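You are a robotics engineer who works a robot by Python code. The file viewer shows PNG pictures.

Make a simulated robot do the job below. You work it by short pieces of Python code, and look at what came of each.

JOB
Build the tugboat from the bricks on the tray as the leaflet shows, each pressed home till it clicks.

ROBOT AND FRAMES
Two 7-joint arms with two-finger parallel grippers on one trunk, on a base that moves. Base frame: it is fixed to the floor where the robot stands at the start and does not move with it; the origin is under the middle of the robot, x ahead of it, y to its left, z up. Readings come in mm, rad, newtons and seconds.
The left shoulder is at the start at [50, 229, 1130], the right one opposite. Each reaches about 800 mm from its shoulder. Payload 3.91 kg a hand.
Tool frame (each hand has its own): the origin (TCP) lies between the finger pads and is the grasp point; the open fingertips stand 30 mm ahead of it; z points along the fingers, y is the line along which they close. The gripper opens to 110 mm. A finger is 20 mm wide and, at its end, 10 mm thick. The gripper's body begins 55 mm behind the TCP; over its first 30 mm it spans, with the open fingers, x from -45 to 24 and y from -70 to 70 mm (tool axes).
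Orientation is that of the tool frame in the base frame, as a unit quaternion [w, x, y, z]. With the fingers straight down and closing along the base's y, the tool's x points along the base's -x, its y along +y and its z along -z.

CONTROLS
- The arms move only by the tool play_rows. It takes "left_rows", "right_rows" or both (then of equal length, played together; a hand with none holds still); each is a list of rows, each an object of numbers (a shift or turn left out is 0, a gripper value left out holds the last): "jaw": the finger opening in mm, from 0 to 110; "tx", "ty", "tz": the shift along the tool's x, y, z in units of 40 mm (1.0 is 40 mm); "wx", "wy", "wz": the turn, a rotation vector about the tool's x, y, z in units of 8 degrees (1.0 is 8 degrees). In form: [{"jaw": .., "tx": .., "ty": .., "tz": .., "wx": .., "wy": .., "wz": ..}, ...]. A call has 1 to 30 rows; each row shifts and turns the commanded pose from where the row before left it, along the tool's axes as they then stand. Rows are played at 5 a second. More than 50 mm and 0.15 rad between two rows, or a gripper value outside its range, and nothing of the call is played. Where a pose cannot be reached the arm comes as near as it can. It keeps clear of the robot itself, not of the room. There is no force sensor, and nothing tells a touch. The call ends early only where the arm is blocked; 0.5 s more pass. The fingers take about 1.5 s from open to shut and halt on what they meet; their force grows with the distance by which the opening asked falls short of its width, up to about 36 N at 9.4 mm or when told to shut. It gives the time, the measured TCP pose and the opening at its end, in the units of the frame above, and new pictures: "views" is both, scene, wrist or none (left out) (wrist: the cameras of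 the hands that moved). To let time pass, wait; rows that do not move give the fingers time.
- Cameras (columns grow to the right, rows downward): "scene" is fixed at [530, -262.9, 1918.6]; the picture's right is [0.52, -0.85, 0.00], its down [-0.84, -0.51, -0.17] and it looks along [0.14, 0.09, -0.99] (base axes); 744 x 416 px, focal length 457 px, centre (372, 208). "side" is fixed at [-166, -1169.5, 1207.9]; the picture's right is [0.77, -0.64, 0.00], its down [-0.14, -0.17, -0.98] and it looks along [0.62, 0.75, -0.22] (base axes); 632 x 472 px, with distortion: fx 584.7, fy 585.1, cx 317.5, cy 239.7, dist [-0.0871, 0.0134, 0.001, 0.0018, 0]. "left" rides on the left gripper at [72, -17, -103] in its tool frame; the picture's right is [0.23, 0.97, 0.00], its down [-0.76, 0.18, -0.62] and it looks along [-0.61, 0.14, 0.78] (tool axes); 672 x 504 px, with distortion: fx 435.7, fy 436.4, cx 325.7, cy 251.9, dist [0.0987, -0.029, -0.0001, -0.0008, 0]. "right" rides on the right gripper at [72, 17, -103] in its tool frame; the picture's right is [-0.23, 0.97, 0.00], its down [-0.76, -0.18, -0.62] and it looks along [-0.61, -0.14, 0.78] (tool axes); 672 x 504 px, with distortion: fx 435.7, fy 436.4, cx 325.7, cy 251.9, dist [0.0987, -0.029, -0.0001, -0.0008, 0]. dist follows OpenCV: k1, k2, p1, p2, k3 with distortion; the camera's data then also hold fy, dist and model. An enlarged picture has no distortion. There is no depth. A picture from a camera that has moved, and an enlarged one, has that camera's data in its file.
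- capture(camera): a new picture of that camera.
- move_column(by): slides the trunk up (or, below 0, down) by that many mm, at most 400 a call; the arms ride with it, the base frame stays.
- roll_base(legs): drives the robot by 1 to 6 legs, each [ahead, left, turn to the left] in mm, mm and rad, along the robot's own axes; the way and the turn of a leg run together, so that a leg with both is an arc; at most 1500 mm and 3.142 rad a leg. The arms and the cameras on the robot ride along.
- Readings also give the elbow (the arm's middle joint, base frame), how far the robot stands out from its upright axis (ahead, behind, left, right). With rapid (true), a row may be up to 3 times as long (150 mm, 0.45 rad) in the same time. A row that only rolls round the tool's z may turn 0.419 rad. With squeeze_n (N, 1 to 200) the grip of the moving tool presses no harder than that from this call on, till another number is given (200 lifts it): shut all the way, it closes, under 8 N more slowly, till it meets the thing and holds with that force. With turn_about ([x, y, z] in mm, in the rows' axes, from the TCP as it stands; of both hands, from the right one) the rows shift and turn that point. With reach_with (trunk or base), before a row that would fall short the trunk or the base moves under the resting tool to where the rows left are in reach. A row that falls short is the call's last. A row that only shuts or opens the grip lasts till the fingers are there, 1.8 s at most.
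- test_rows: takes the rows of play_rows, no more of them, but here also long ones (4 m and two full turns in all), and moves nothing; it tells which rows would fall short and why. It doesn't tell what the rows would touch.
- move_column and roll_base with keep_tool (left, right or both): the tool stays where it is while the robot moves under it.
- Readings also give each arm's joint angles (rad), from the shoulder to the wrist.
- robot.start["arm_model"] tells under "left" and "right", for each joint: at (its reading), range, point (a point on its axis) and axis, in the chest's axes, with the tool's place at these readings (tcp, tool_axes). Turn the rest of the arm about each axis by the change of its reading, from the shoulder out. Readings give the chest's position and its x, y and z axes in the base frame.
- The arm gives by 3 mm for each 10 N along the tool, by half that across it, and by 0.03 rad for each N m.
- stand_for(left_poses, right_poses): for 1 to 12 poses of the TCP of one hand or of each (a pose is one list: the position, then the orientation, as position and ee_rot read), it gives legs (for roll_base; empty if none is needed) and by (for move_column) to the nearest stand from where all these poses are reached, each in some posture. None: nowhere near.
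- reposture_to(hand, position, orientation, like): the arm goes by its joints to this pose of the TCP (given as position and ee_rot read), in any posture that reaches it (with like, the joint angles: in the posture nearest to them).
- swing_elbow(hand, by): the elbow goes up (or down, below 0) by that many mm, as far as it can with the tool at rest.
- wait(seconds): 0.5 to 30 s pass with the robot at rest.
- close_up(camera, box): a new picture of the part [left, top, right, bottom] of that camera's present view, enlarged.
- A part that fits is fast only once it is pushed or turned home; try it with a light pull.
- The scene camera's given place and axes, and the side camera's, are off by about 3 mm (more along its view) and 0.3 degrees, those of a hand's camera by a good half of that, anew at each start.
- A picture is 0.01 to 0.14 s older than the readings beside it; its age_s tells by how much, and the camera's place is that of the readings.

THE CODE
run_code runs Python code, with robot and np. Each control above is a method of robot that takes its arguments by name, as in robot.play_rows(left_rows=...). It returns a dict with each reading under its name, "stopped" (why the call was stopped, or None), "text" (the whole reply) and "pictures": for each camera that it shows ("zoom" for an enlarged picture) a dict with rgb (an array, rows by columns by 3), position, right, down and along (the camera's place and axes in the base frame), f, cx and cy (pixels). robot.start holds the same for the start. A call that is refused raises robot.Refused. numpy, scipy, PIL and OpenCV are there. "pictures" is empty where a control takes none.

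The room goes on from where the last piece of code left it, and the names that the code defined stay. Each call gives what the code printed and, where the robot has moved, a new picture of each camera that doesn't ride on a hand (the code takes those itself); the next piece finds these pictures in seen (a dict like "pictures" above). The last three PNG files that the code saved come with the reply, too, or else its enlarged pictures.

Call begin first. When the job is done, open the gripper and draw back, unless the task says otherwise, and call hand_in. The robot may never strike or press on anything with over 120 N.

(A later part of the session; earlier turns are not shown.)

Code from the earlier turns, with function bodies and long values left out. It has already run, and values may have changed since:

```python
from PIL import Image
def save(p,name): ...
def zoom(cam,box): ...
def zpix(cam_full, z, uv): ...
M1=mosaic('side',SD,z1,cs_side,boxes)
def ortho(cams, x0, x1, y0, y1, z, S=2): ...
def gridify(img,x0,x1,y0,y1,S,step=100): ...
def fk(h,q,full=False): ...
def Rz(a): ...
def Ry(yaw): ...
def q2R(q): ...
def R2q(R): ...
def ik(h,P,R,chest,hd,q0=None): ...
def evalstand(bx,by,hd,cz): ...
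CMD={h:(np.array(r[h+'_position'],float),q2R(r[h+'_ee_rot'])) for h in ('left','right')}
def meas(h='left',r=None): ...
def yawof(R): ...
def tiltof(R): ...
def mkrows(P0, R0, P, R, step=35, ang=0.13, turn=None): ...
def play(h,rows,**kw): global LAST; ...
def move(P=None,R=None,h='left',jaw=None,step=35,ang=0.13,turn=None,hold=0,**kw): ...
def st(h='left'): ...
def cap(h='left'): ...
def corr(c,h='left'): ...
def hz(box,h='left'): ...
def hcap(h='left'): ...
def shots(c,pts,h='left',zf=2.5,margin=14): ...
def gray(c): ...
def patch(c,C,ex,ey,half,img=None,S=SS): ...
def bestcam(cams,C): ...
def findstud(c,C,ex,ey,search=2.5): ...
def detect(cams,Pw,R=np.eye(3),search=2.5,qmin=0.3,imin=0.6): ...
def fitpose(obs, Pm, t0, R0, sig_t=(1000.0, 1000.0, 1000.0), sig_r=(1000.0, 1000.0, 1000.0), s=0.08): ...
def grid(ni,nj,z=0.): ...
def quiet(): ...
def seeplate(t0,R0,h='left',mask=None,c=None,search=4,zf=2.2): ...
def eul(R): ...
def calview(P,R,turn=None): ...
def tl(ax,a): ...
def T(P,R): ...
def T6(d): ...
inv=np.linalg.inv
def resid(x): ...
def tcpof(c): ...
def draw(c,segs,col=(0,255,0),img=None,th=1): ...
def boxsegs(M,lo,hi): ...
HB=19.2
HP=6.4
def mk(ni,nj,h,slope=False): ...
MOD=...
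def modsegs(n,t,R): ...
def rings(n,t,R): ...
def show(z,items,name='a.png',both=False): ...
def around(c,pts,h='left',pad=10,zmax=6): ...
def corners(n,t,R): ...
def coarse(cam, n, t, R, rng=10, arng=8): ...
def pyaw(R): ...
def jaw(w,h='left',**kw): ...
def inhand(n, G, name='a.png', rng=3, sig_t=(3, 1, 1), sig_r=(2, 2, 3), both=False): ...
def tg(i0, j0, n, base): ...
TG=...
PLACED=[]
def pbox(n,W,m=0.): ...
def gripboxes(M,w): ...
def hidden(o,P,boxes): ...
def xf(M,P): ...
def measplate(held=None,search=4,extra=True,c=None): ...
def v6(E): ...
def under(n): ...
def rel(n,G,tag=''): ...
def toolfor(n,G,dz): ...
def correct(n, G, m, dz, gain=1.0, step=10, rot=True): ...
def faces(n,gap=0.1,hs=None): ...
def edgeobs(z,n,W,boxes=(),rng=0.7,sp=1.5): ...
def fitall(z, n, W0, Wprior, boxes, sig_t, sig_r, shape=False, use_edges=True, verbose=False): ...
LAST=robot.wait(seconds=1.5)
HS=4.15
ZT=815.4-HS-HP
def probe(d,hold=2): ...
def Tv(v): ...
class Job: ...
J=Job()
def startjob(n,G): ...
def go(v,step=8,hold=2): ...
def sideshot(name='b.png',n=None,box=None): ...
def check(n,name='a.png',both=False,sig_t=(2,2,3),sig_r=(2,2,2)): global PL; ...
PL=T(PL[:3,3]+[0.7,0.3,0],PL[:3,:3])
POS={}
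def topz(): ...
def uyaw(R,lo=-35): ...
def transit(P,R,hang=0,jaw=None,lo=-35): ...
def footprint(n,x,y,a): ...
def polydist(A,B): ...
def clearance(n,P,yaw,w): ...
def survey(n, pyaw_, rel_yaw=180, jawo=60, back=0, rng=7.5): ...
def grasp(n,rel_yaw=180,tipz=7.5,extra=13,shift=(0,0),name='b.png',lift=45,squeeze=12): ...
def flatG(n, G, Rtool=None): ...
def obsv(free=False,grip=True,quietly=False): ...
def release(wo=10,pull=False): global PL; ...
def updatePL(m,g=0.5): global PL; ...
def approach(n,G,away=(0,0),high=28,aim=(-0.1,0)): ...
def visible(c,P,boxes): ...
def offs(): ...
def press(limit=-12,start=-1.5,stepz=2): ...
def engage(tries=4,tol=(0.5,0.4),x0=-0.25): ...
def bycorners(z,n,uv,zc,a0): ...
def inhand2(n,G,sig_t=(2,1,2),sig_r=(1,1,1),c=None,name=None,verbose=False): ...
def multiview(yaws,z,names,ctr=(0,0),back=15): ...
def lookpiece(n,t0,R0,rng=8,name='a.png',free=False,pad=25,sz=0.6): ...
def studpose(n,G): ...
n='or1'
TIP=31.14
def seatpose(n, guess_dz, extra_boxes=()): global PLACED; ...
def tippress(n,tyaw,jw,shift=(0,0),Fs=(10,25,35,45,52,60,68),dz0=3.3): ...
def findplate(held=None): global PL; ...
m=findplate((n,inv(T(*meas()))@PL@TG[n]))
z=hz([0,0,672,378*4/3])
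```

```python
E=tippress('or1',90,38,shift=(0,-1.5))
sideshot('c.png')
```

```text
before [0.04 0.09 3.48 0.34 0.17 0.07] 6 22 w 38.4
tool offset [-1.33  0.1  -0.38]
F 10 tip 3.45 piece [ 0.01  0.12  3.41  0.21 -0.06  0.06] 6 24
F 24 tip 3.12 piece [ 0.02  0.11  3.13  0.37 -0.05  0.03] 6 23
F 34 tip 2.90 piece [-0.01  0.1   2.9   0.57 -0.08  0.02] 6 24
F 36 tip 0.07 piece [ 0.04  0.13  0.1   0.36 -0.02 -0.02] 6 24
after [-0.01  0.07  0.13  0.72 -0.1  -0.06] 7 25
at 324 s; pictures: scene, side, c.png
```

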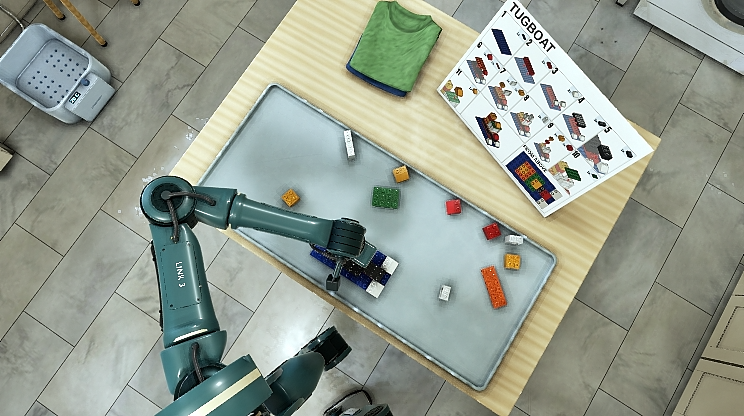

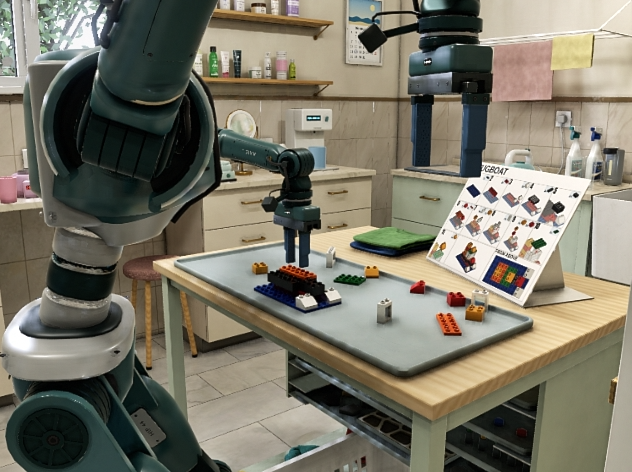

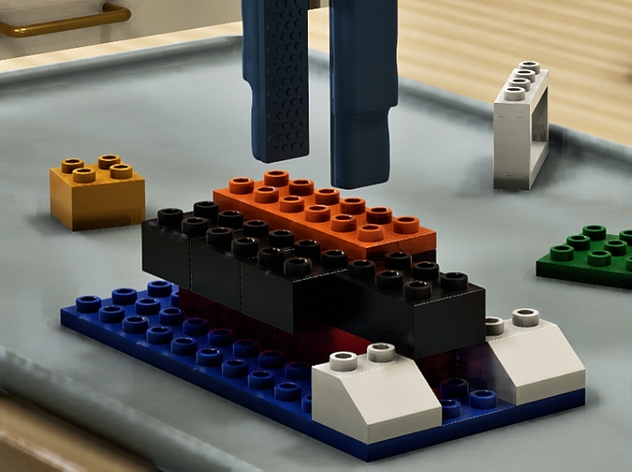

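```python
PLACED.append('or1')
def graspplate(n,rel_yaw,tip=2.0,extra=14):
    x,y,a=POS[n]; R=Ry(a+rel_yaw); Wp=T([x,y,ZT+HP+HS],Rz(a)); P=np.array([x,y,ZT+TIP]); m=MOD[n]
    wid=16*(m['nj'] if rel_yaw%180==0 else m['ni']); jo=min(110,wid+extra)
    cl=clearance(n,P,a+rel_yaw,jo); print('clearance',cl)
    if cl[0][0]<2: raise RuntimeError('no room')
    move(P+[0,0,16],R,step=15,hold=3,jaw=jo)
    Gm,k=studpose(n,inv(T(P+[0,0,16],R))@Wp); print(Gm[:3,3].round(2),k); P=P+R@np.r_[Gm[:2,3],0]; Wp[:2,3]=P[:2]
    aim=tip+.3
    for it in range(5):
        move(P+[0,0,aim],step=5,hold=2); Gm,k=studpose(n,inv(T(P+[0,0,tip],R))@Wp); tp=(Gm@under(n))[2,3]-TIP
        print('tip %.2f'%tp,Gm[:3,3].round(2),k)
        if abs(tp-tip)<0.4: break
        aim-=np.clip(0.8*(tp-tip),-1,1)
    jaw(wid-14); move(CMD['left'][0]+[0,0,6],step=4); move(P+[0,0,50],step=15,hold=2)
    Gm[1,3]=0; G,i=inhand2(n,Gm,name='b.png'); print('held',v6(inv(Gm)@G).round(2),i['ns'],i['ne'],round(i['ee'],2),LAST['left_width'])
    G=flatG(n,G); print('tip',(G@under(n))[2,3]-TIP); return G
n='or2'; t,R=survey(n,45,rel_yaw=90,jawo=110)
G=graspplate(n,90)
approach(n,G,away=(0,-1.2),aim=(0,-0.3))
ok=engage(tol=(0.35,0.45),x0=0)
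sideshot('c.png')
```

```text
left t 330.2 pos [ 682.9 -522.3  885.5] cmd-meas [ 0.1 -0.2 -0.5] yaw 134.82 tilt [ 0.06 -0.15] w 109.9 q [1.272, 0.101, -1.351, 0.838, -1.916, 1.506, 0.358] elbow [544.3, -256.9, 1099.7] chest [126.1, -332.5, 1186.9]
or2 score 0.84 studs 12 / 12 [ 682.94 -522.21  815.78] [48.21  0.    0.01] err 0.1
clearance [(38.4, 'yel2'), (45.6, 'red22'), (55.9, 'winA')]
[ 0.26  2.57 35.72] 12
tip 1.80 [-0.8  -0.7  22.39] 12
held [-0.04  0.13 -0.34  0.61  0.14 -0.23] 12 151 0.11 95.0
flat fit [ 0.   -0.01  0.06 -0.82 -0.07 -0.03] (12, 161, 0.14)
tip 2.0734315406050357
refit [ 0.   -0.15  0.15  0.01 -0.03  0.01] (12, 148, 0.02)
aim [ 0.  -1.2 28. ] rel [-0.65 -2.95 26.98  0.23  0.02  0.44] F~0 pl(22,0.07) [-1.6 -0.1 -0.3] 
aim [ 0.  -1.2 26. ] rel [-0.27 -0.9  26.85  0.28  0.02 -0.05] F~1 pl(22,0.07) [ 0.8  0.6 -0.4] 
aim [ 0.  -1.2 14. ] rel [-0.02 -0.28 13.09  0.15  0.02 -0.05] F~-2 pl(22,0.07) [ 0.2 -0.3 -0.4] 
aim [ 0.  -0.8  8. ] rel [ 0.13 -0.59  7.67  0.05  0.01 -0.07] F~-1 pl(22,0.07) [ 0.7 -1.3  0.3] 
aim [ 0.  -0.3  5.8] rel [ 0.41  1.03  5.99  0.12 -0.01 -0.06] F~0 pl(22,0.07) [ 1.4  1.2 -0.5] 
aim [ 0.  -0.3  4. ] rel [ 0.15  0.86  6.1   0.06 -0.03 -0.17] F~7 pl(28,0.06) [-0.7 -0.5 -0.4] 
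aim [ 0.  -0.3  1.8] rel [ 0.01  0.16  3.07 -0.15 -0.11 -0.04] F~4 pl(28,0.06) [-0.7 -0.3  0.9] slip [-0. -0.  0. -0. -0.  0.] (12,154,0.01)
aim [ 0.  -0.3  0.3] rel [ 0.    0.16  3.05 -0.18 -0.12 -0.04] F~9 pl(28,0.06) [-0.6 -0.3  0.9] slip [-0. -0.  0.  0. -0.  0.] (12,154,0.01)
at 346 s; pictures: scene, side, a.png, b.png, c.png
```

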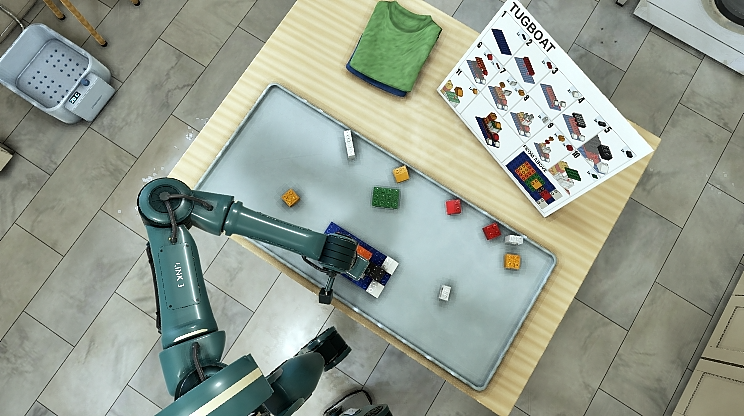

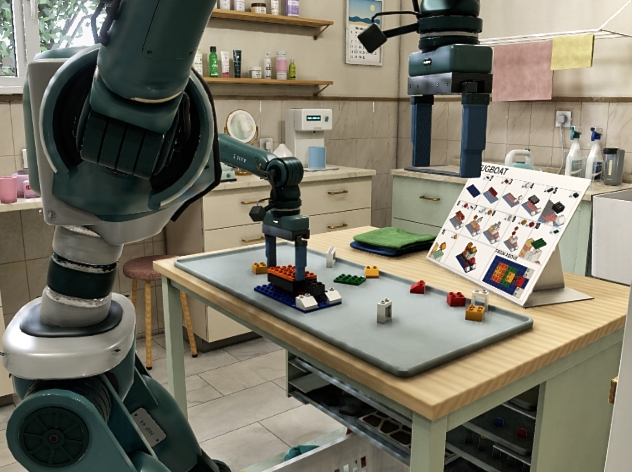

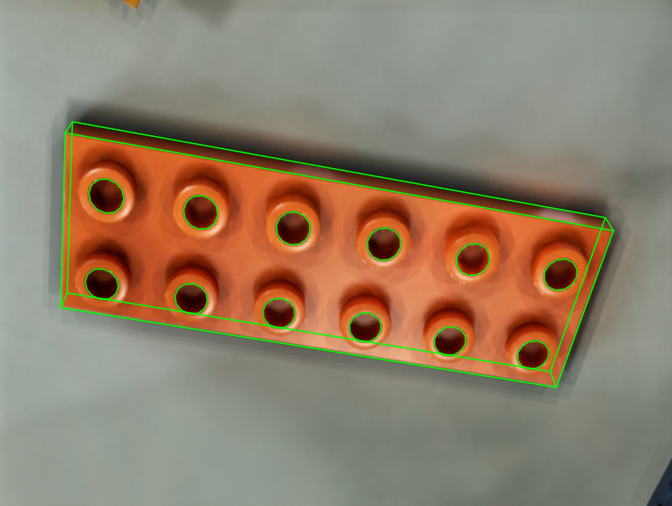

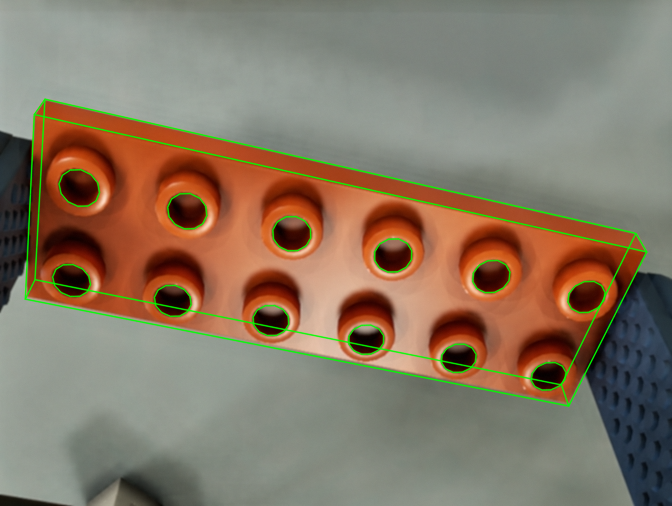

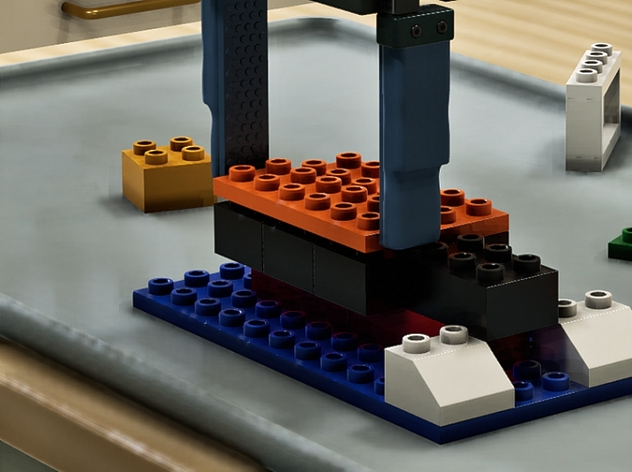

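```python
go([*J.aim,3.3]); jaw(104); move(CMD['left'][0]+[0,0,16],step=6,hold=1)
m=findplate((n,inv(T(*meas()))@PL@TG[n]))
E=tippress('or2',90,38,shift=(0,1.5))
sideshot('c.png')
```

```text
(0, 0) 29 29 0.05 [-1.2  0.4  0.4] 0.04
before [-0.02  0.14  3.35 -0.28 -0.21 -0.06] 7 27 w 37.7
tool offset [-1.63  1.71 -0.3 ]
F 10 tip 3.27 piece [ 0.03  0.08  3.21  0.39  0.08 -0.03] 6 26
F 24 tip 3.08 piece [0.05 0.08 3.02 0.43 0.22 0.01] 6 27
F 34 tip 2.89 piece [0.06 0.09 2.82 0.47 0.28 0.04] 6 27
F 44 tip 2.65 piece [ 0.07  0.03  2.63  0.58  0.21 -0.03] 6 26
F 43 tip -0.06 piece [ 0.04  0.08 -0.06  0.36  0.1  -0.02] 6 27
after [ 0.04  0.04 -0.03  0.83  0.18 -0.03] 9 28
at 358 s; pictures: scene, side, c.png
```

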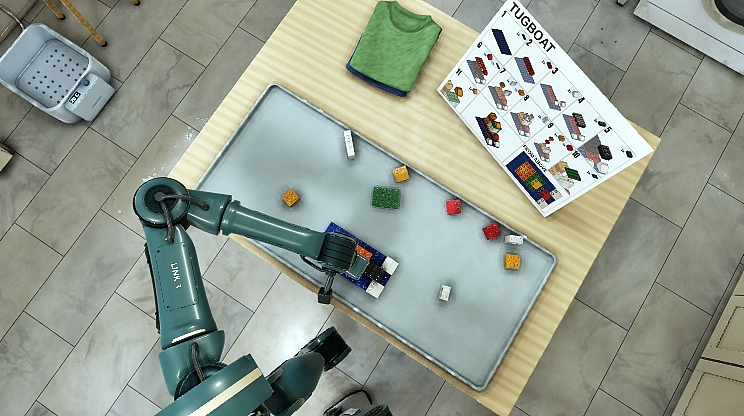

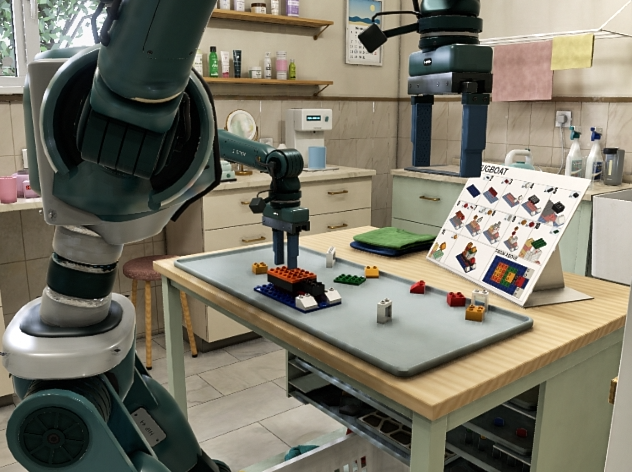

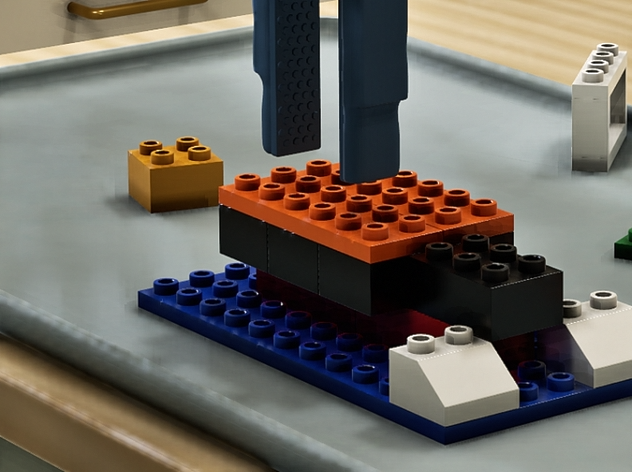

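```python
PLACED.append('or2')
n='rslope'; t,R=survey(n,130,rel_yaw=0,jawo=60)
c=hcap(); z=around(c,corners(n,t,R),pad=70); zr1=z
M=T([t[0],t[1],ZT+7+TIP],Ry(pyaw(R)))
im=draw(z,boxsegs(M,(-10,21,20),(10,31,TIP))+boxsegs(M,(-10,-31,20),(10,-21,TIP))); Image.fromarray(im).save('b.png')
s=zoom('side',[480,295,545,344]); save(s,'c.png')
print(clearance(n,t,pyaw(R),42))
```

```text
left t 364.1 pos [ 801.5 -342.8  884.6] cmd-meas [-0.5 -1.7  0.4] yaw 129.94 tilt [-0.36  0.04] w 59.8 q [1.286, 0.429, -1.325, 0.745, -1.834, 1.468, -0.143] elbow [568.5, -157.4, 1112.1] chest [125.3, -332.0, 1188.3]
rslope score 0.74 studs 2 / 2 [ 799.32 -343.93  828.15] [126.6  -0.   -0. ] err 0.01
[(-1, 'rim'), (34.6, 'rim'), (62.6, 'red22')]
at 364 s; pictures: scene, side, a.png, b.png, c.png
```

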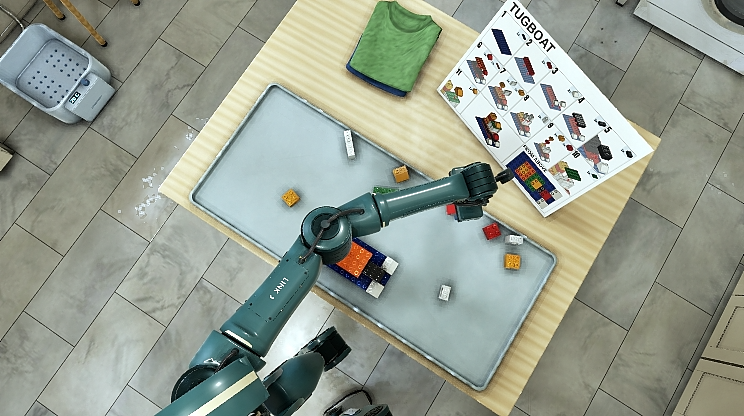

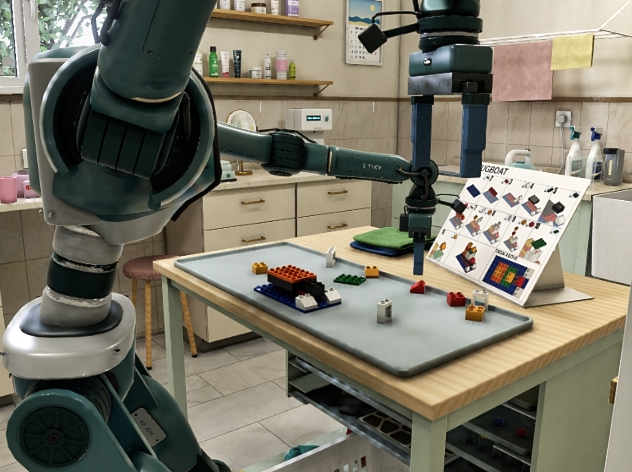

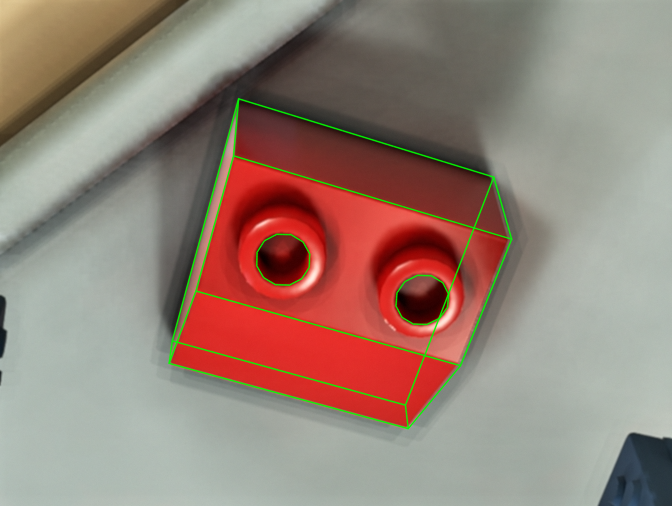

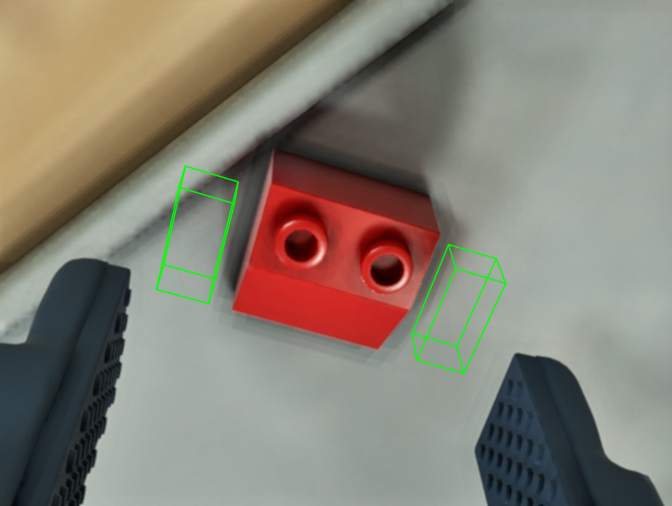

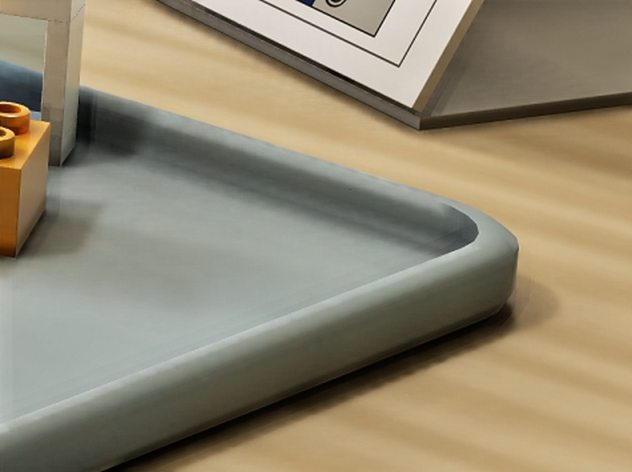

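```python
def clearance(n,P,yaw,w,rim=True):
    out=[]
    others={k:footprint(k,*POS[k]) for k in POS if k!=n and k not in PLACED}; others['plate']=footprint('plate',PL[0,3],PL[1,3],pyaw(PL))
    if rim and not NORIM: others['rim']=np.array([[839,200,0],[819,-610,0],[840,-610,0],[860,200,0]],float)
    for s in (1,-1):
        f=np.array([[10,s*w/2,0],[-10,s*w/2,0],[-10,s*(w/2+11),0],[10,s*(w/2+11),0]])@Rz(yaw).T+[P[0],P[1],0]
        out+=[(round(polydist(f,o),1),k) for k,o in others.items()]
    return sorted(out)[:3]
def putdown(n,G,x,y,a,wo=12):
    W=T([x,y,ZT+MOD[n]['h']+HS],Rz(a))@inv(G)
    transit(W[:3,3]+[0,0,25],W[:3,:3],hang=(G@under(n))[2,3]-30)
    move(W[:3,3]+[0,0,4],step=10); move(W[:3,3]+[0,0,-0.6],step=2.5,hold=2)
    jaw(LAST['left_width']+wo); move(W[:3,3]+[0,0,30],step=10,hold=1); POS[n]=np.array([x,y,a])
NORIM=True
G=grasp(n,rel_yaw=0,tipz=14.5,extra=10,shift=(-5,0),name='b.png',lift=35)
NORIM=False
putdown(n,G,700,-340,-90)
t,R=survey(n,-90,rel_yaw=180)
```

```text
clearance [(58.1, 'red22'), (94.4, 'red22'), (106.9, 'yslope')]
above: offset in tool [ 0.52  2.74 -0.13] dyaw 0.48 (2, 111, np.float64(0.08))
down: [ 0.03 -0.22  1.25 -0.08 -0.03 -0.  ]
width 30.5
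held: [ 0.25 -0.01  0.88  0.05 -0.09 -0.21] (2, 91, np.float64(0.02)) tip above underside 13.6 w 30.5
left t 385.5 pos [ 700.6 -339.5  883.6] cmd-meas [-0.6 -0.5  1.4] yaw 90.00 tilt [ 0.08 -0.08] w 60.3 q [1.225, 0.696, -1.4, 1.422, -1.824, 1.478, -0.426] elbow [561.6, -73.9, 1104.9] chest [125.8, -330.6, 1186.7]
rslope score 0.88 studs 2 / 2 [ 699.9  -338.68  828.07] [-89.8  -0.    0. ] err 0.02
at 386 s; pictures: scene, side, b.png, a.png
```

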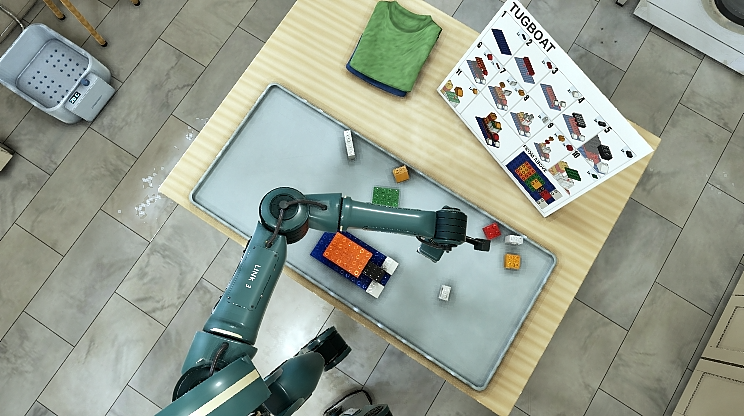

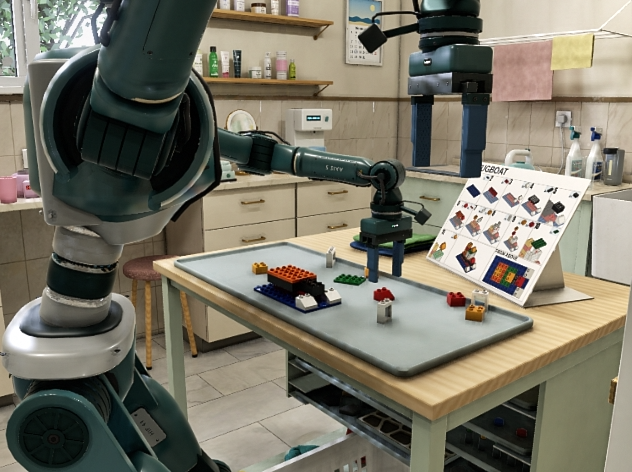

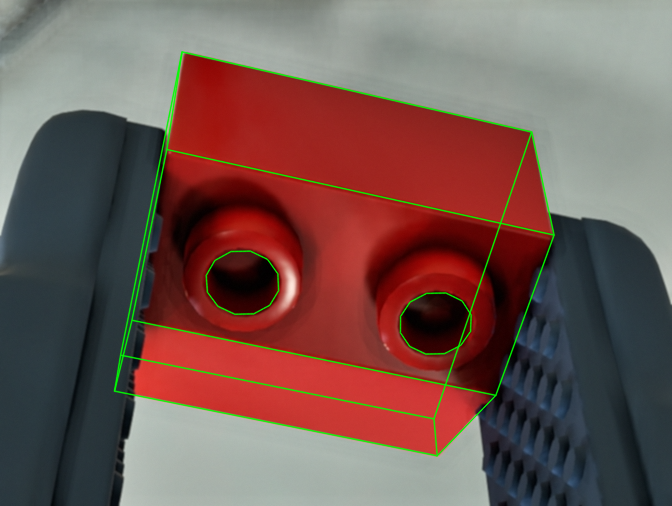

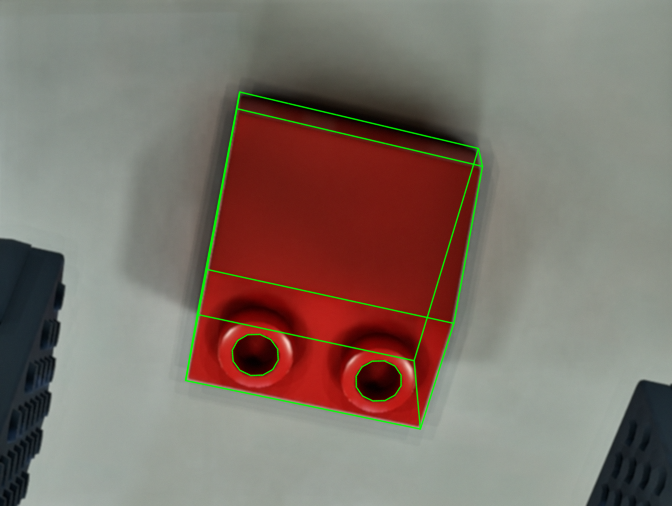

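```python
G=grasp(n,tipz=7,shift=(-1.5,0),name=None); G=flatG(n,G)
approach(n,G,aim=(-0.15,0))
ok=engage() and press(limit=-9)
if ok: release()
sideshot('c.png')
```

```text
clearance [(61.5, 'plate'), (80.9, 'winB'), (92.0, 'rim')]
above: offset in tool [-1.9  -0.39 -0.26] dyaw 0.41 (2, 90, np.float64(0.04))
down: [ 0.8  -0.28  0.06  0.36 -0.18  0.02]
width 30.2
held: [ 0.89 -0.04 -0.11  0.47  0.13 -0.11] (2, 68, np.float64(0.04)) tip above underside 7.1 w 30.2
flat fit [-0.08  0.03 -0.1  -0.47 -0.13  0.29] (2, 67, 0.06)
refit [ 0.41  0.06  0.62  0.   -0.   -0.13] (2, 70, 0.07)
aim [ 0.  0. 28.] rel [-0.45 -0.68 27.91 -0.15  0.04  0.01] F~0 pl(14,0.03) [-0.9 -0.6  0.5] 
aim [ 0.  0. 26.] rel [ 0.   -0.25 25.55 -0.14  0.01  0.02] F~-1 pl(16,0.05) [ 1.1 -1.   0.7] 
aim [-0.1  0.   8. ] rel [-0.04 -0.05  7.71  0.2   0.49 -0.02] F~-1 pl(12,0.05) [ 0.4 -0.5  0. ] 
aim [-0.2  0.   5.8] rel [-0.2   0.05  5.93  0.21  0.41 -0.04] F~0 pl(11,0.06) [ 1.4 -1.5  1.7] 
aim [-0.2  0.   4. ] rel [ 0.37  0.45  3.98 -0.   -0.21  0.01] F~-0 pl(11,0.05) [ 0.4 -1.3 -0.2] 
aim [-0.2  0.   1.8] rel [-0.19 -0.07  2.93  0.13 -0.26 -0.12] F~4 pl(11,0.06) [ 0.2 -1.5  0.3] slip [-0.  -0.  -0.1  0.  -0.   0.1] (2,72,0.09)
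aim [-0.2  0.   0.3] rel [-0.14 -0.03  2.7   0.17 -0.29 -0.13] F~8 pl(11,0.05) [ 0.2 -1.6  0.2] slip [-0.  -0.  -0.1  0.  -0.   0.1] (2,72,0.09)
aim [-0.2  0.  -1.5] rel [-0.15 -0.    1.49  0.18 -0.35 -0.08] F~10 pl(11,0.05) [ 1.3 -1.   1.5] slip [-0.  -0.  -0.1  0.  -0.   0.1] (2,72,0.09)
aim [-0.2  0.  -3.5] rel [-0.24 -0.03 -0.32  0.13 -0.33 -0.07] F~11 pl(11,0.06) [ 0.9 -0.2 -0.1] slip [-0.1 -0.  -0.2  0.  -0.   0.1] (2,72,0.05)
aim [-0.2  0.  -6. ] rel [-0.21 -0.01 -0.28  0.1  -0.25 -0.12] F~20 pl(10,0.05) [ 0.8 -2.5  0.2] slip [-0.1 -0.  -0.2  0.  -0.   0. ] (2,73,0.05)
CHECK rslope [-0.36 -0.15 -0.73 -0.08 -0.03 -0.  ] (2,80,0.06) plate(19) [ 1.9 -1.4 -0.5] dyaw 0.06
at 403 s; pictures: scene, side, a.png, c.png
```

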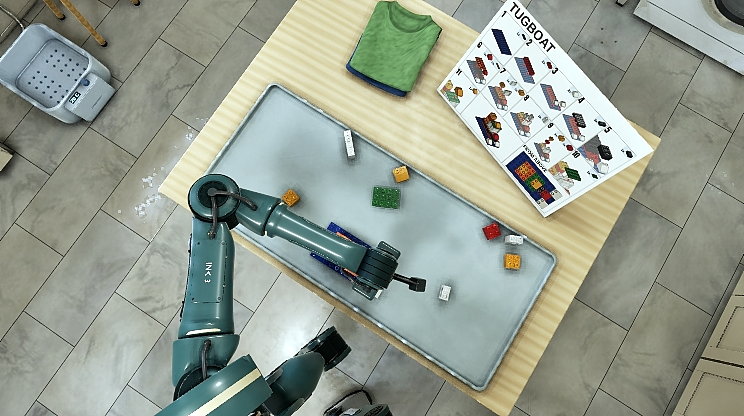

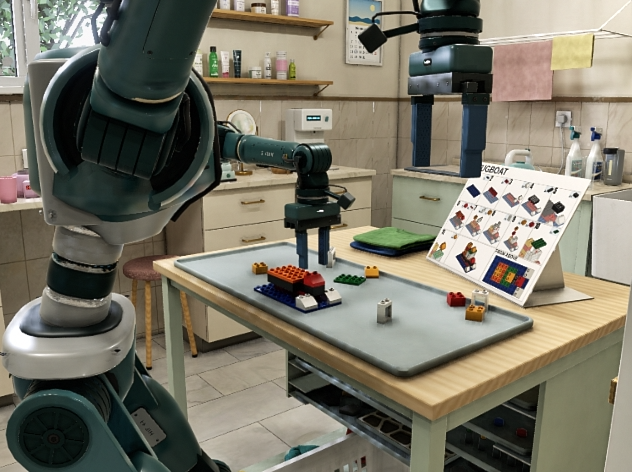

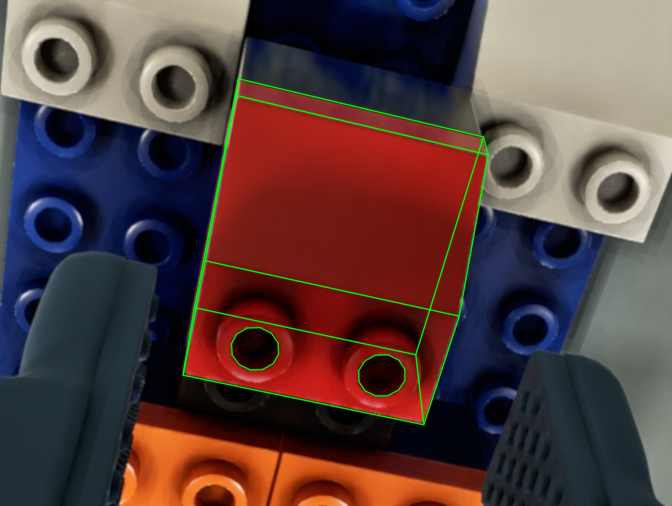

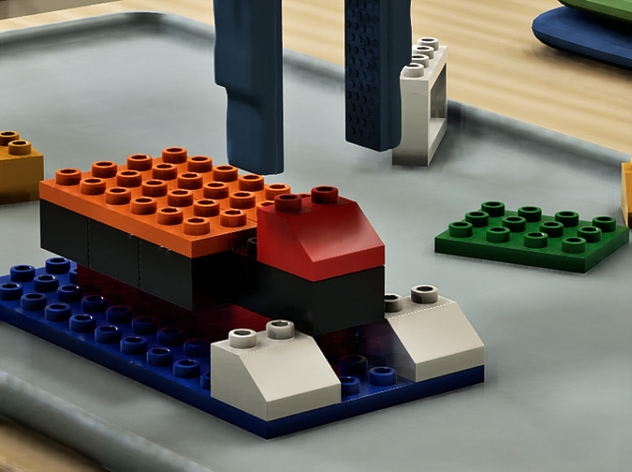

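```python
n='win4'; print(POS[n]); x,y,a=POS[n]
ims=[]
for ya in (a+180,a+360):
    R=Ry(ya); transit(np.array([x,y,915])+35*R[:,0]*(1 if ya==a+360 else 0.3),R,jaw=110,lo=-10) if ya==a+180 else None
    if ya==a+180:
        st(); t,Rp,z=lookpiece(n,np.array([x,y,ZT+2*HB+HS]),Rz(a),name=None,pad=40); POS[n]=np.array([t[0],t[1],pyaw(Rp)]); show(z,[(n,t,Rp)],'a.png',True)
# oblique views
x,y,a=POS[n]
R=Ry(a+180)@tl('y',-35); Wc=np.array([x,y,ZT+20]); P=Wc-R[:,2]*95+R[:,0]*(-15)
print(P,R[:,2],robot.test_rows(left_rows=mkrows(*CMD['left'],P,R))['text'])
Image.fromarray(M1).crop((560,590,1240,860)).resize((1360,540),Image.LANCZOS).save('b.png')
```

```text
[801.  -45.5 -49. ]
left t 407.4 pos [808.1 -52.5 914.1] cmd-meas [-0.21 -0.92  0.9 ] yaw 131.07 tilt [ 0.01 -0.26] w 110.0 q [1.236, 1.066, -1.295, 0.99, -1.689, 1.466, -0.517] elbow [522.3, 26.5, 1138.4] chest [125.3, -331.3, 1187.6]
win4 score 0.86 studs 4 / 4 [798.75 -48.42 847.19] [-48.41  -0.     0.  ] err 0.02
[826.76507164 -79.98242557 911.27309075] [-0.38074447  0.42897969 -0.81915204] left hand would fall short: row 4, 5 (row 4: the arm is stretched; short by 5.0 mm and 0.087 rad; no clear posture reaches the last pose from here; it does with the base 100.0 mm ahead and 0.0 to the left; it does with the tool turned by [-0.07, -0.471, -0.209] rad about the base axes; with reach_with the robot looks for a place from which the rows are in reach)
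at 407 s; pictures: scene, side, a.png, b.png
```

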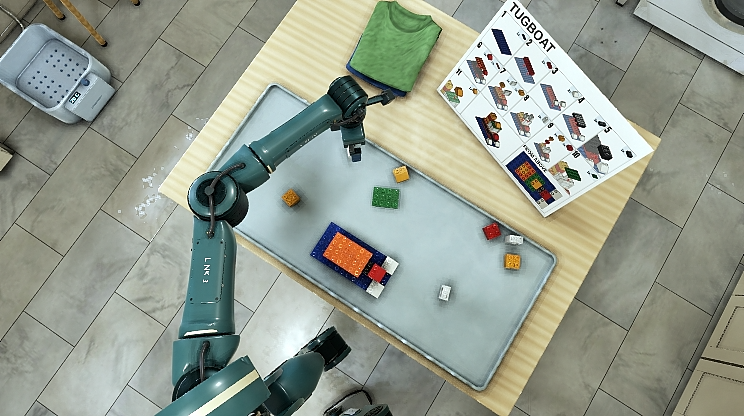

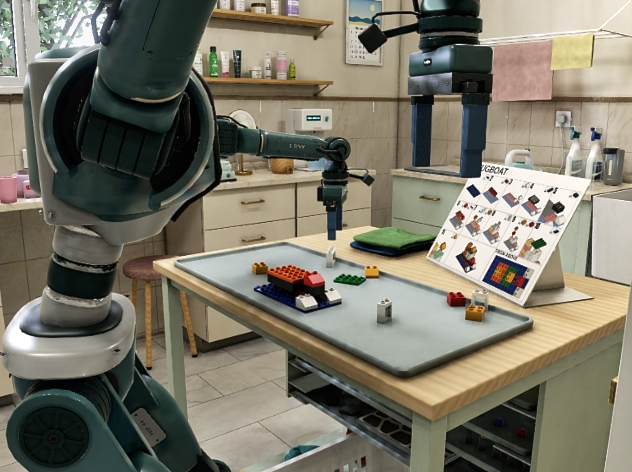

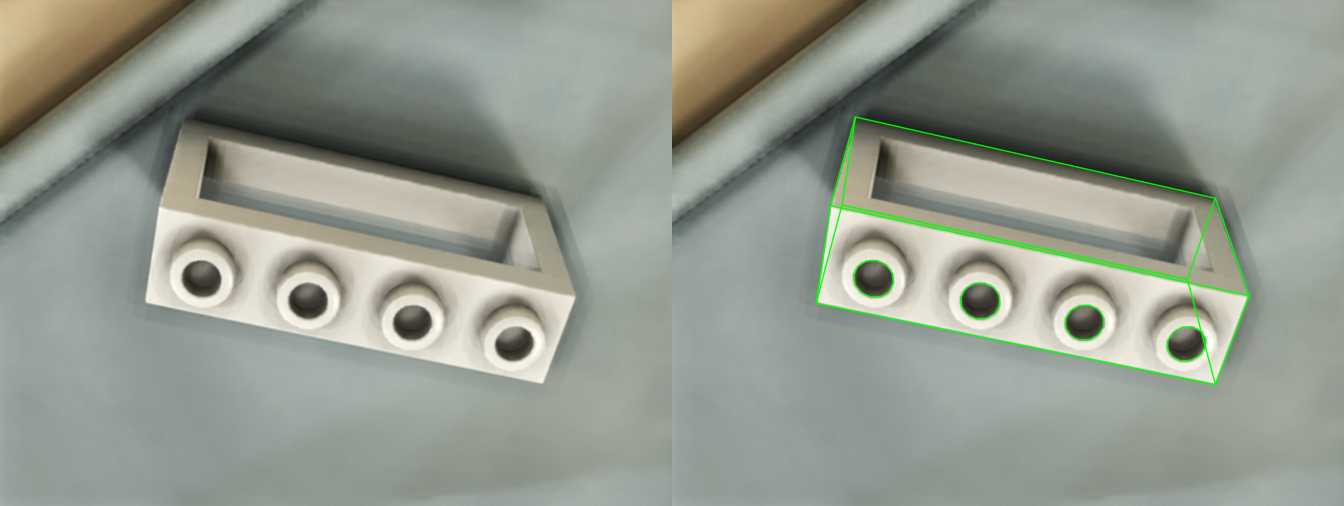

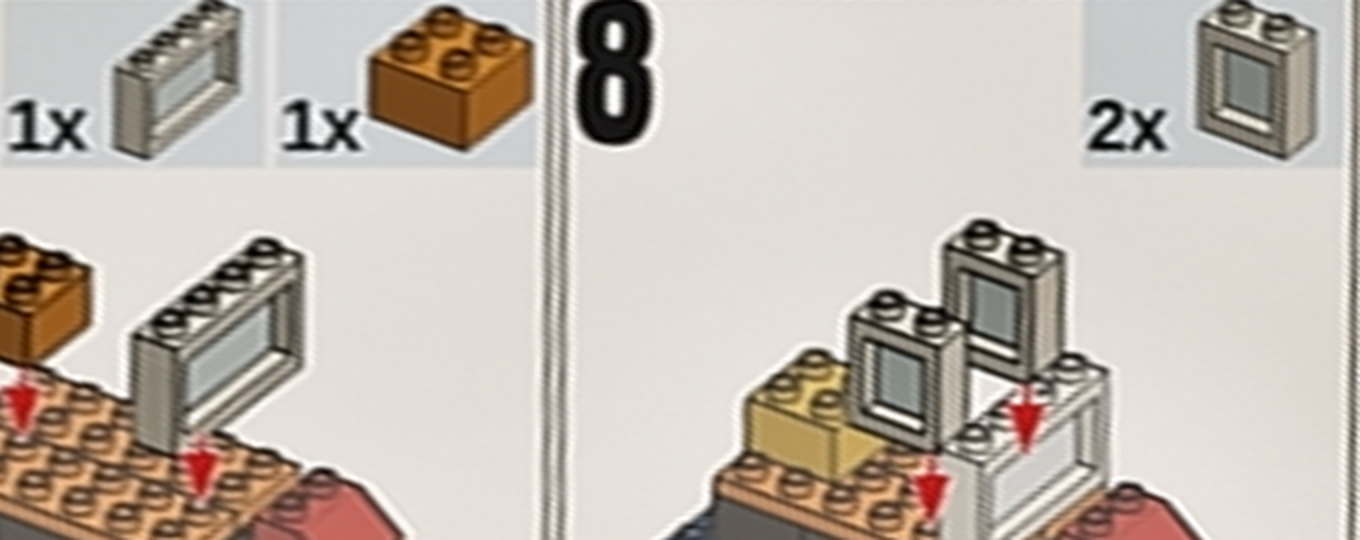

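```python
NORIM=True
G=grasp(n,tipz=18,extra=12,name='b.png',lift=45); NORIM=False
G=flatG(n,G)
approach(n,G,aim=(-0.15,0),high=30)
ok=engage()
sideshot('c.png'); show(J.z,[(n,(J.m['M']@J.G)[:3,3],(J.m['M']@J.G)[:3,:3])])
```

```text
clearance [(67.9, 'green'), (88.6, 'yslope'), (142.5, 'yslope')]
above: offset in tool [-0.43  0.32 -0.19] dyaw 0.00 (4, 188, np.float64(0.04))
down: [ 0.68 -0.08 -0.47  0.13  0.34  0.06]
width 62.6
held: [ 0.49 -0.04 -0.51 -0.05  0.29  0.11] (4, 111, np.float64(0.05)) tip above underside 18.5 w 62.6
flat fit [-0.2  -0.05 -0.26  0.04 -0.21  0.01] (4, 110, 0.05)
refit [ 0.31  0.1   0.58  0.05  0.   -0.09] (4, 112, 0.04)
aim [ 0.  0. 30.] rel [ 0.13 -1.01 29.55  0.    0.08 -0.09] F~0 pl(19,0.05) [-0.4 -0.3 -0.2] 
aim [ 0.  0. 28.] rel [ 0.16  1.05 27.69  0.05  0.08 -0.05] F~-1 pl(20,0.06) [0.2 0.7 0.8] 
aim [-0.1  0.   8. ] rel [ 0.16  0.91  9.19  0.04  0.06 -0.1 ] F~3 pl(24,0.06) [-0.5  0.   0.3] 
aim [-0.2  0.   5.8] rel [-0.77  0.14  6.04  0.02  0.08 -0.1 ] F~1 pl(24,0.06) [-0.  -0.8  0.5] 
aim [-0.2  0.   4. ] rel [ 0.    0.66  4.97  0.03  0.09 -0.07] F~3 pl(24,0.06) [-0.6 -1.1  1.2] 
aim [-0.2  0.   1.8] rel [ 0.04  0.69  3.67 -0.03  0.07 -0.09] F~6 pl(24,0.06) [-0.1 -0.8  0.4] slip [-0.  -0.  -0.   0.1 -0.  -0. ] (4,113,0.04)
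aim [-0.3 -0.5  6. ] rel [-0.21 -0.08  5.65  0.09  0.04 -0.07] F~-1 pl(23,0.05) [ 0.4 -0.1  1.2] 
aim [-0.3 -0.5  4. ] rel [-0.23 -0.14  3.31  0.07  0.05 -0.08] F~-2 pl(23,0.05) [0.8 0.5 0.3] 
aim [-0.3 -0.5  1.8] rel [-0.23 -0.11  2.79  0.16  0.04 -0.08] F~4 pl(24,0.06) [0.8 0.4 0.4] slip [-0.  -0.  -0.1  0.1 -0.  -0. ] (4,113,0.03)
aim [-0.3 -0.5  0.3] rel [-0.21 -0.08  2.57  0.23  0.04 -0.09] F~8 pl(24,0.06) [ 0.   0.  -0.3] slip [-0.  -0.  -0.1  0.1 -0.  -0. ] (4,113,0.02)
at 424 s; pictures: scene, side, b.png, c.png, a.png
```

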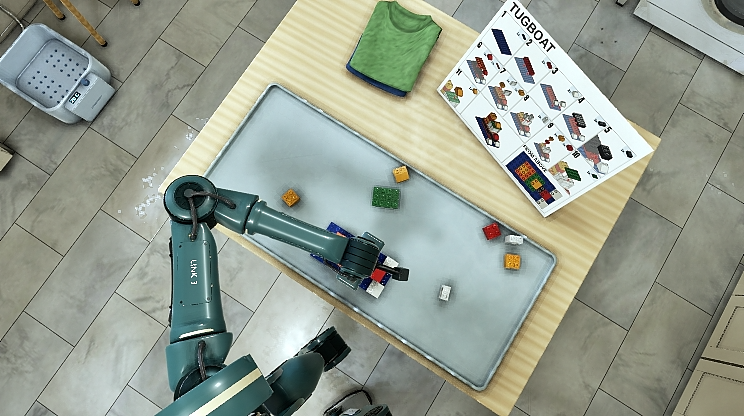

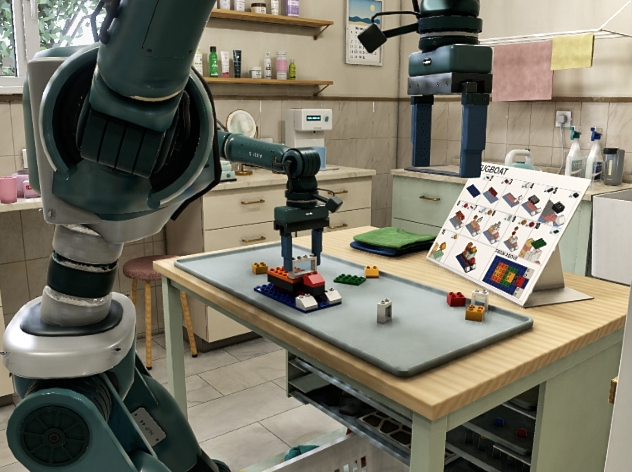

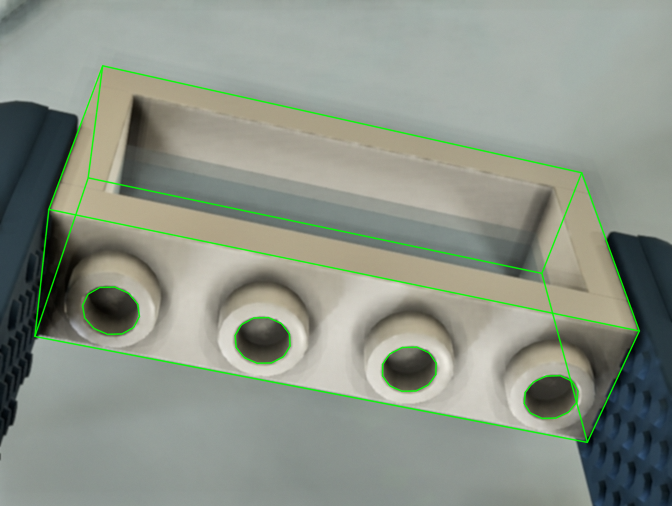

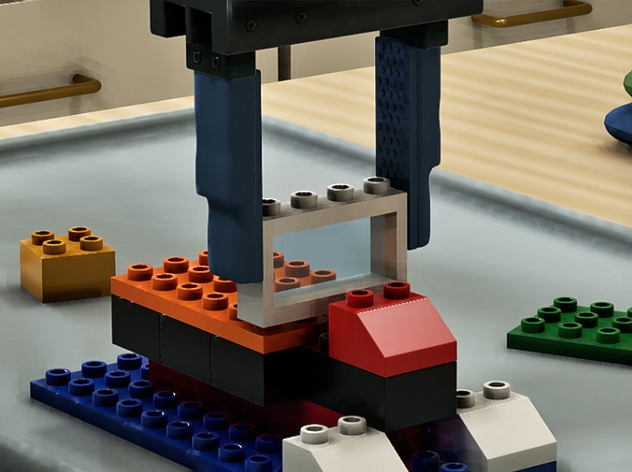

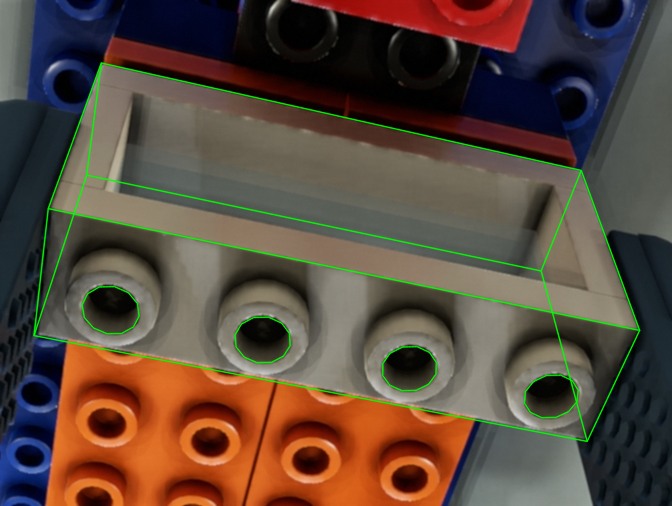

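```python
ok=press(limit=-9)
if ok:
    release()
    n='yel1'; print(POS[n]); t,R=survey(n,-16-90)
    G=grasp(n,tipz=8,name=None); G=flatG(n,G)
    approach(n,G,aim=(-0.15,0))
    ok=engage() and press(limit=-9)
    if ok: release()
sideshot('c.png')
```

```text
aim [-0.3 -0.5 -1.5] rel [-0.22 -0.05  1.93  0.27  0.04 -0.1 ] F~12 pl(24,0.05) [-0.6 -0.3  1. ] slip [-0.  -0.  -0.1  0.1 -0.  -0.1] (4,113,0.02)
aim [-0.3 -0.5 -3.5] rel [-0.28 -0.04 -0.48  0.26  0.09 -0.12] F~10 pl(20,0.06) [-0.5 -0.3  0.9] slip [-0.1 -0.1 -0.1  0.2 -0.  -0.1] (4,113,0.02)
aim [-0.3 -0.5 -6. ] rel [-0.25 -0.02 -0.43  0.27  0.12 -0.13] F~19 pl(20,0.05) [-0.5 -0.4  0.9] slip [-0.1 -0.1 -0.1  0.2  0.  -0.1] (4,113,0.02)
CHECK win4 [-0.09  0.05 -0.48  0.23 -0.14 -0.1 ] (4,142,0.05) plate(28) [-0.  -0.6  0.4] dyaw 0.08
[613.    9.5 -16. ]
left t 432.8 pos [612.5   9.3 882.9] cmd-meas [0.5 0.2 2.1] yaw 73.74 tilt [ 0.07 -0.09] w 59.8 q [1.012, 1.712, -1.461, 1.864, -1.63, 1.124, -1.251] elbow [377.4, 145.9, 1203.5] chest [125.9, -331.7, 1189.6]
yel1 score 0.83 studs 4 / 4 [612.03   4.38 828.48] [-106.31    0.01    0.  ] err 0.04
clearance [(98.1, 'plate'), (109.9, 'plate'), (167.0, 'green')]
above: offset in tool [-1.25 -0.37 -0.62] dyaw 0.31 (4, 76, np.float64(0.05))
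down: [-0.11 -0.42  0.25  0.5  -0.44  0.22]
width 30.5
held: [ 0.8  -0.02  0.07  0.7   0.3  -0.25] (4, 52, np.float64(0.02)) tip above underside 7.9 w 30.5
flat fit [-0.15 -0.02 -0.22 -0.68 -0.28  0.23] (4, 50, 0.05)
refit [ 0.21  0.11  0.36  0.01 -0.    0.06] (4, 46, 0.03)
aim [ 0.  0. 28.] rel [-0.12  0.5  26.15 -0.06  0.14 -0.17] F~0 pl(14,0.03) [ 0.8 -0.9  0.8] 
aim [ 0.  0. 26.] rel [ 0.17  0.19 26.58 -0.03  0.1   0.35] F~1 pl(15,0.03) [-0.   0.9  0.5] 
aim [-0.1  0.   8. ] rel [-0.04 -0.55  8.76 -0.03 -0.01 -0.17] F~2 pl(14,0.04) [-0.  -0.9 -0.3] 
aim [-0.2  0.   5.8] rel [-0.66  0.24  6.41 -0.05 -0.   -0.12] F~2 pl(14,0.03) [ 0.4 -0.6  0.3] 
aim [-0.2  0.   4. ] rel [-0.03 -0.76  4.34 -0.05 -0.01 -0.15] F~1 pl(13,0.03) [0.2 0.1 0.9] 
aim [-0.2  0.   1.8] rel [-0.21  0.13  3.38 -0.   -0.02 -0.17] F~5 pl(13,0.04) [-0.2 -0.  -0. ] slip [ 0.1  0.   0.1  0.  -0.   0. ] (4,56,0.03)
aim [-0.2  0.   0.3] rel [-0.21  0.14  3.21 -0.   -0.01 -0.15] F~9 pl(13,0.04) [-0.1 -0.  -0. ] slip [ 0.1  0.   0.1  0.  -0.   0. ] (4,56,0.03)
aim [-0.2  0.  -1.5] rel [-0.19  0.14  2.97  0.18  0.09 -0.12] F~15 pl(13,0.03) [-0.2 -2.   0.3] slip [ 0.1  0.   0.1  0.  -0.   0. ] (4,56,0.03)
aim [-0.2  0.  -3.5] rel [-0.28  0.13  0.59  0.06  0.02 -0.15] F~14 pl(13,0.03) [ 0.3 -1.5  0. ] slip [-0. -0.  0.  0. -0.  0.] (4,56,0.02)
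aim [-0.2  0.  -6. ] rel [-0.33  0.13 -0.11  0.09  0.09 -0.17] F~20 pl(13,0.04) [-0.  -1.3 -0. ] slip [-0.1 -0.  -0.1  0.   0.   0. ] (4,53,0.03)
CHECK yel1 [-0.32 -0.05 -0.75  0.03 -0.2  -0.11] (4,68,0.06) plate(19) [ 0.5 -0.5  0.4] dyaw 0.42
at 451 s; pictures: scene, side, a.png, c.png
```

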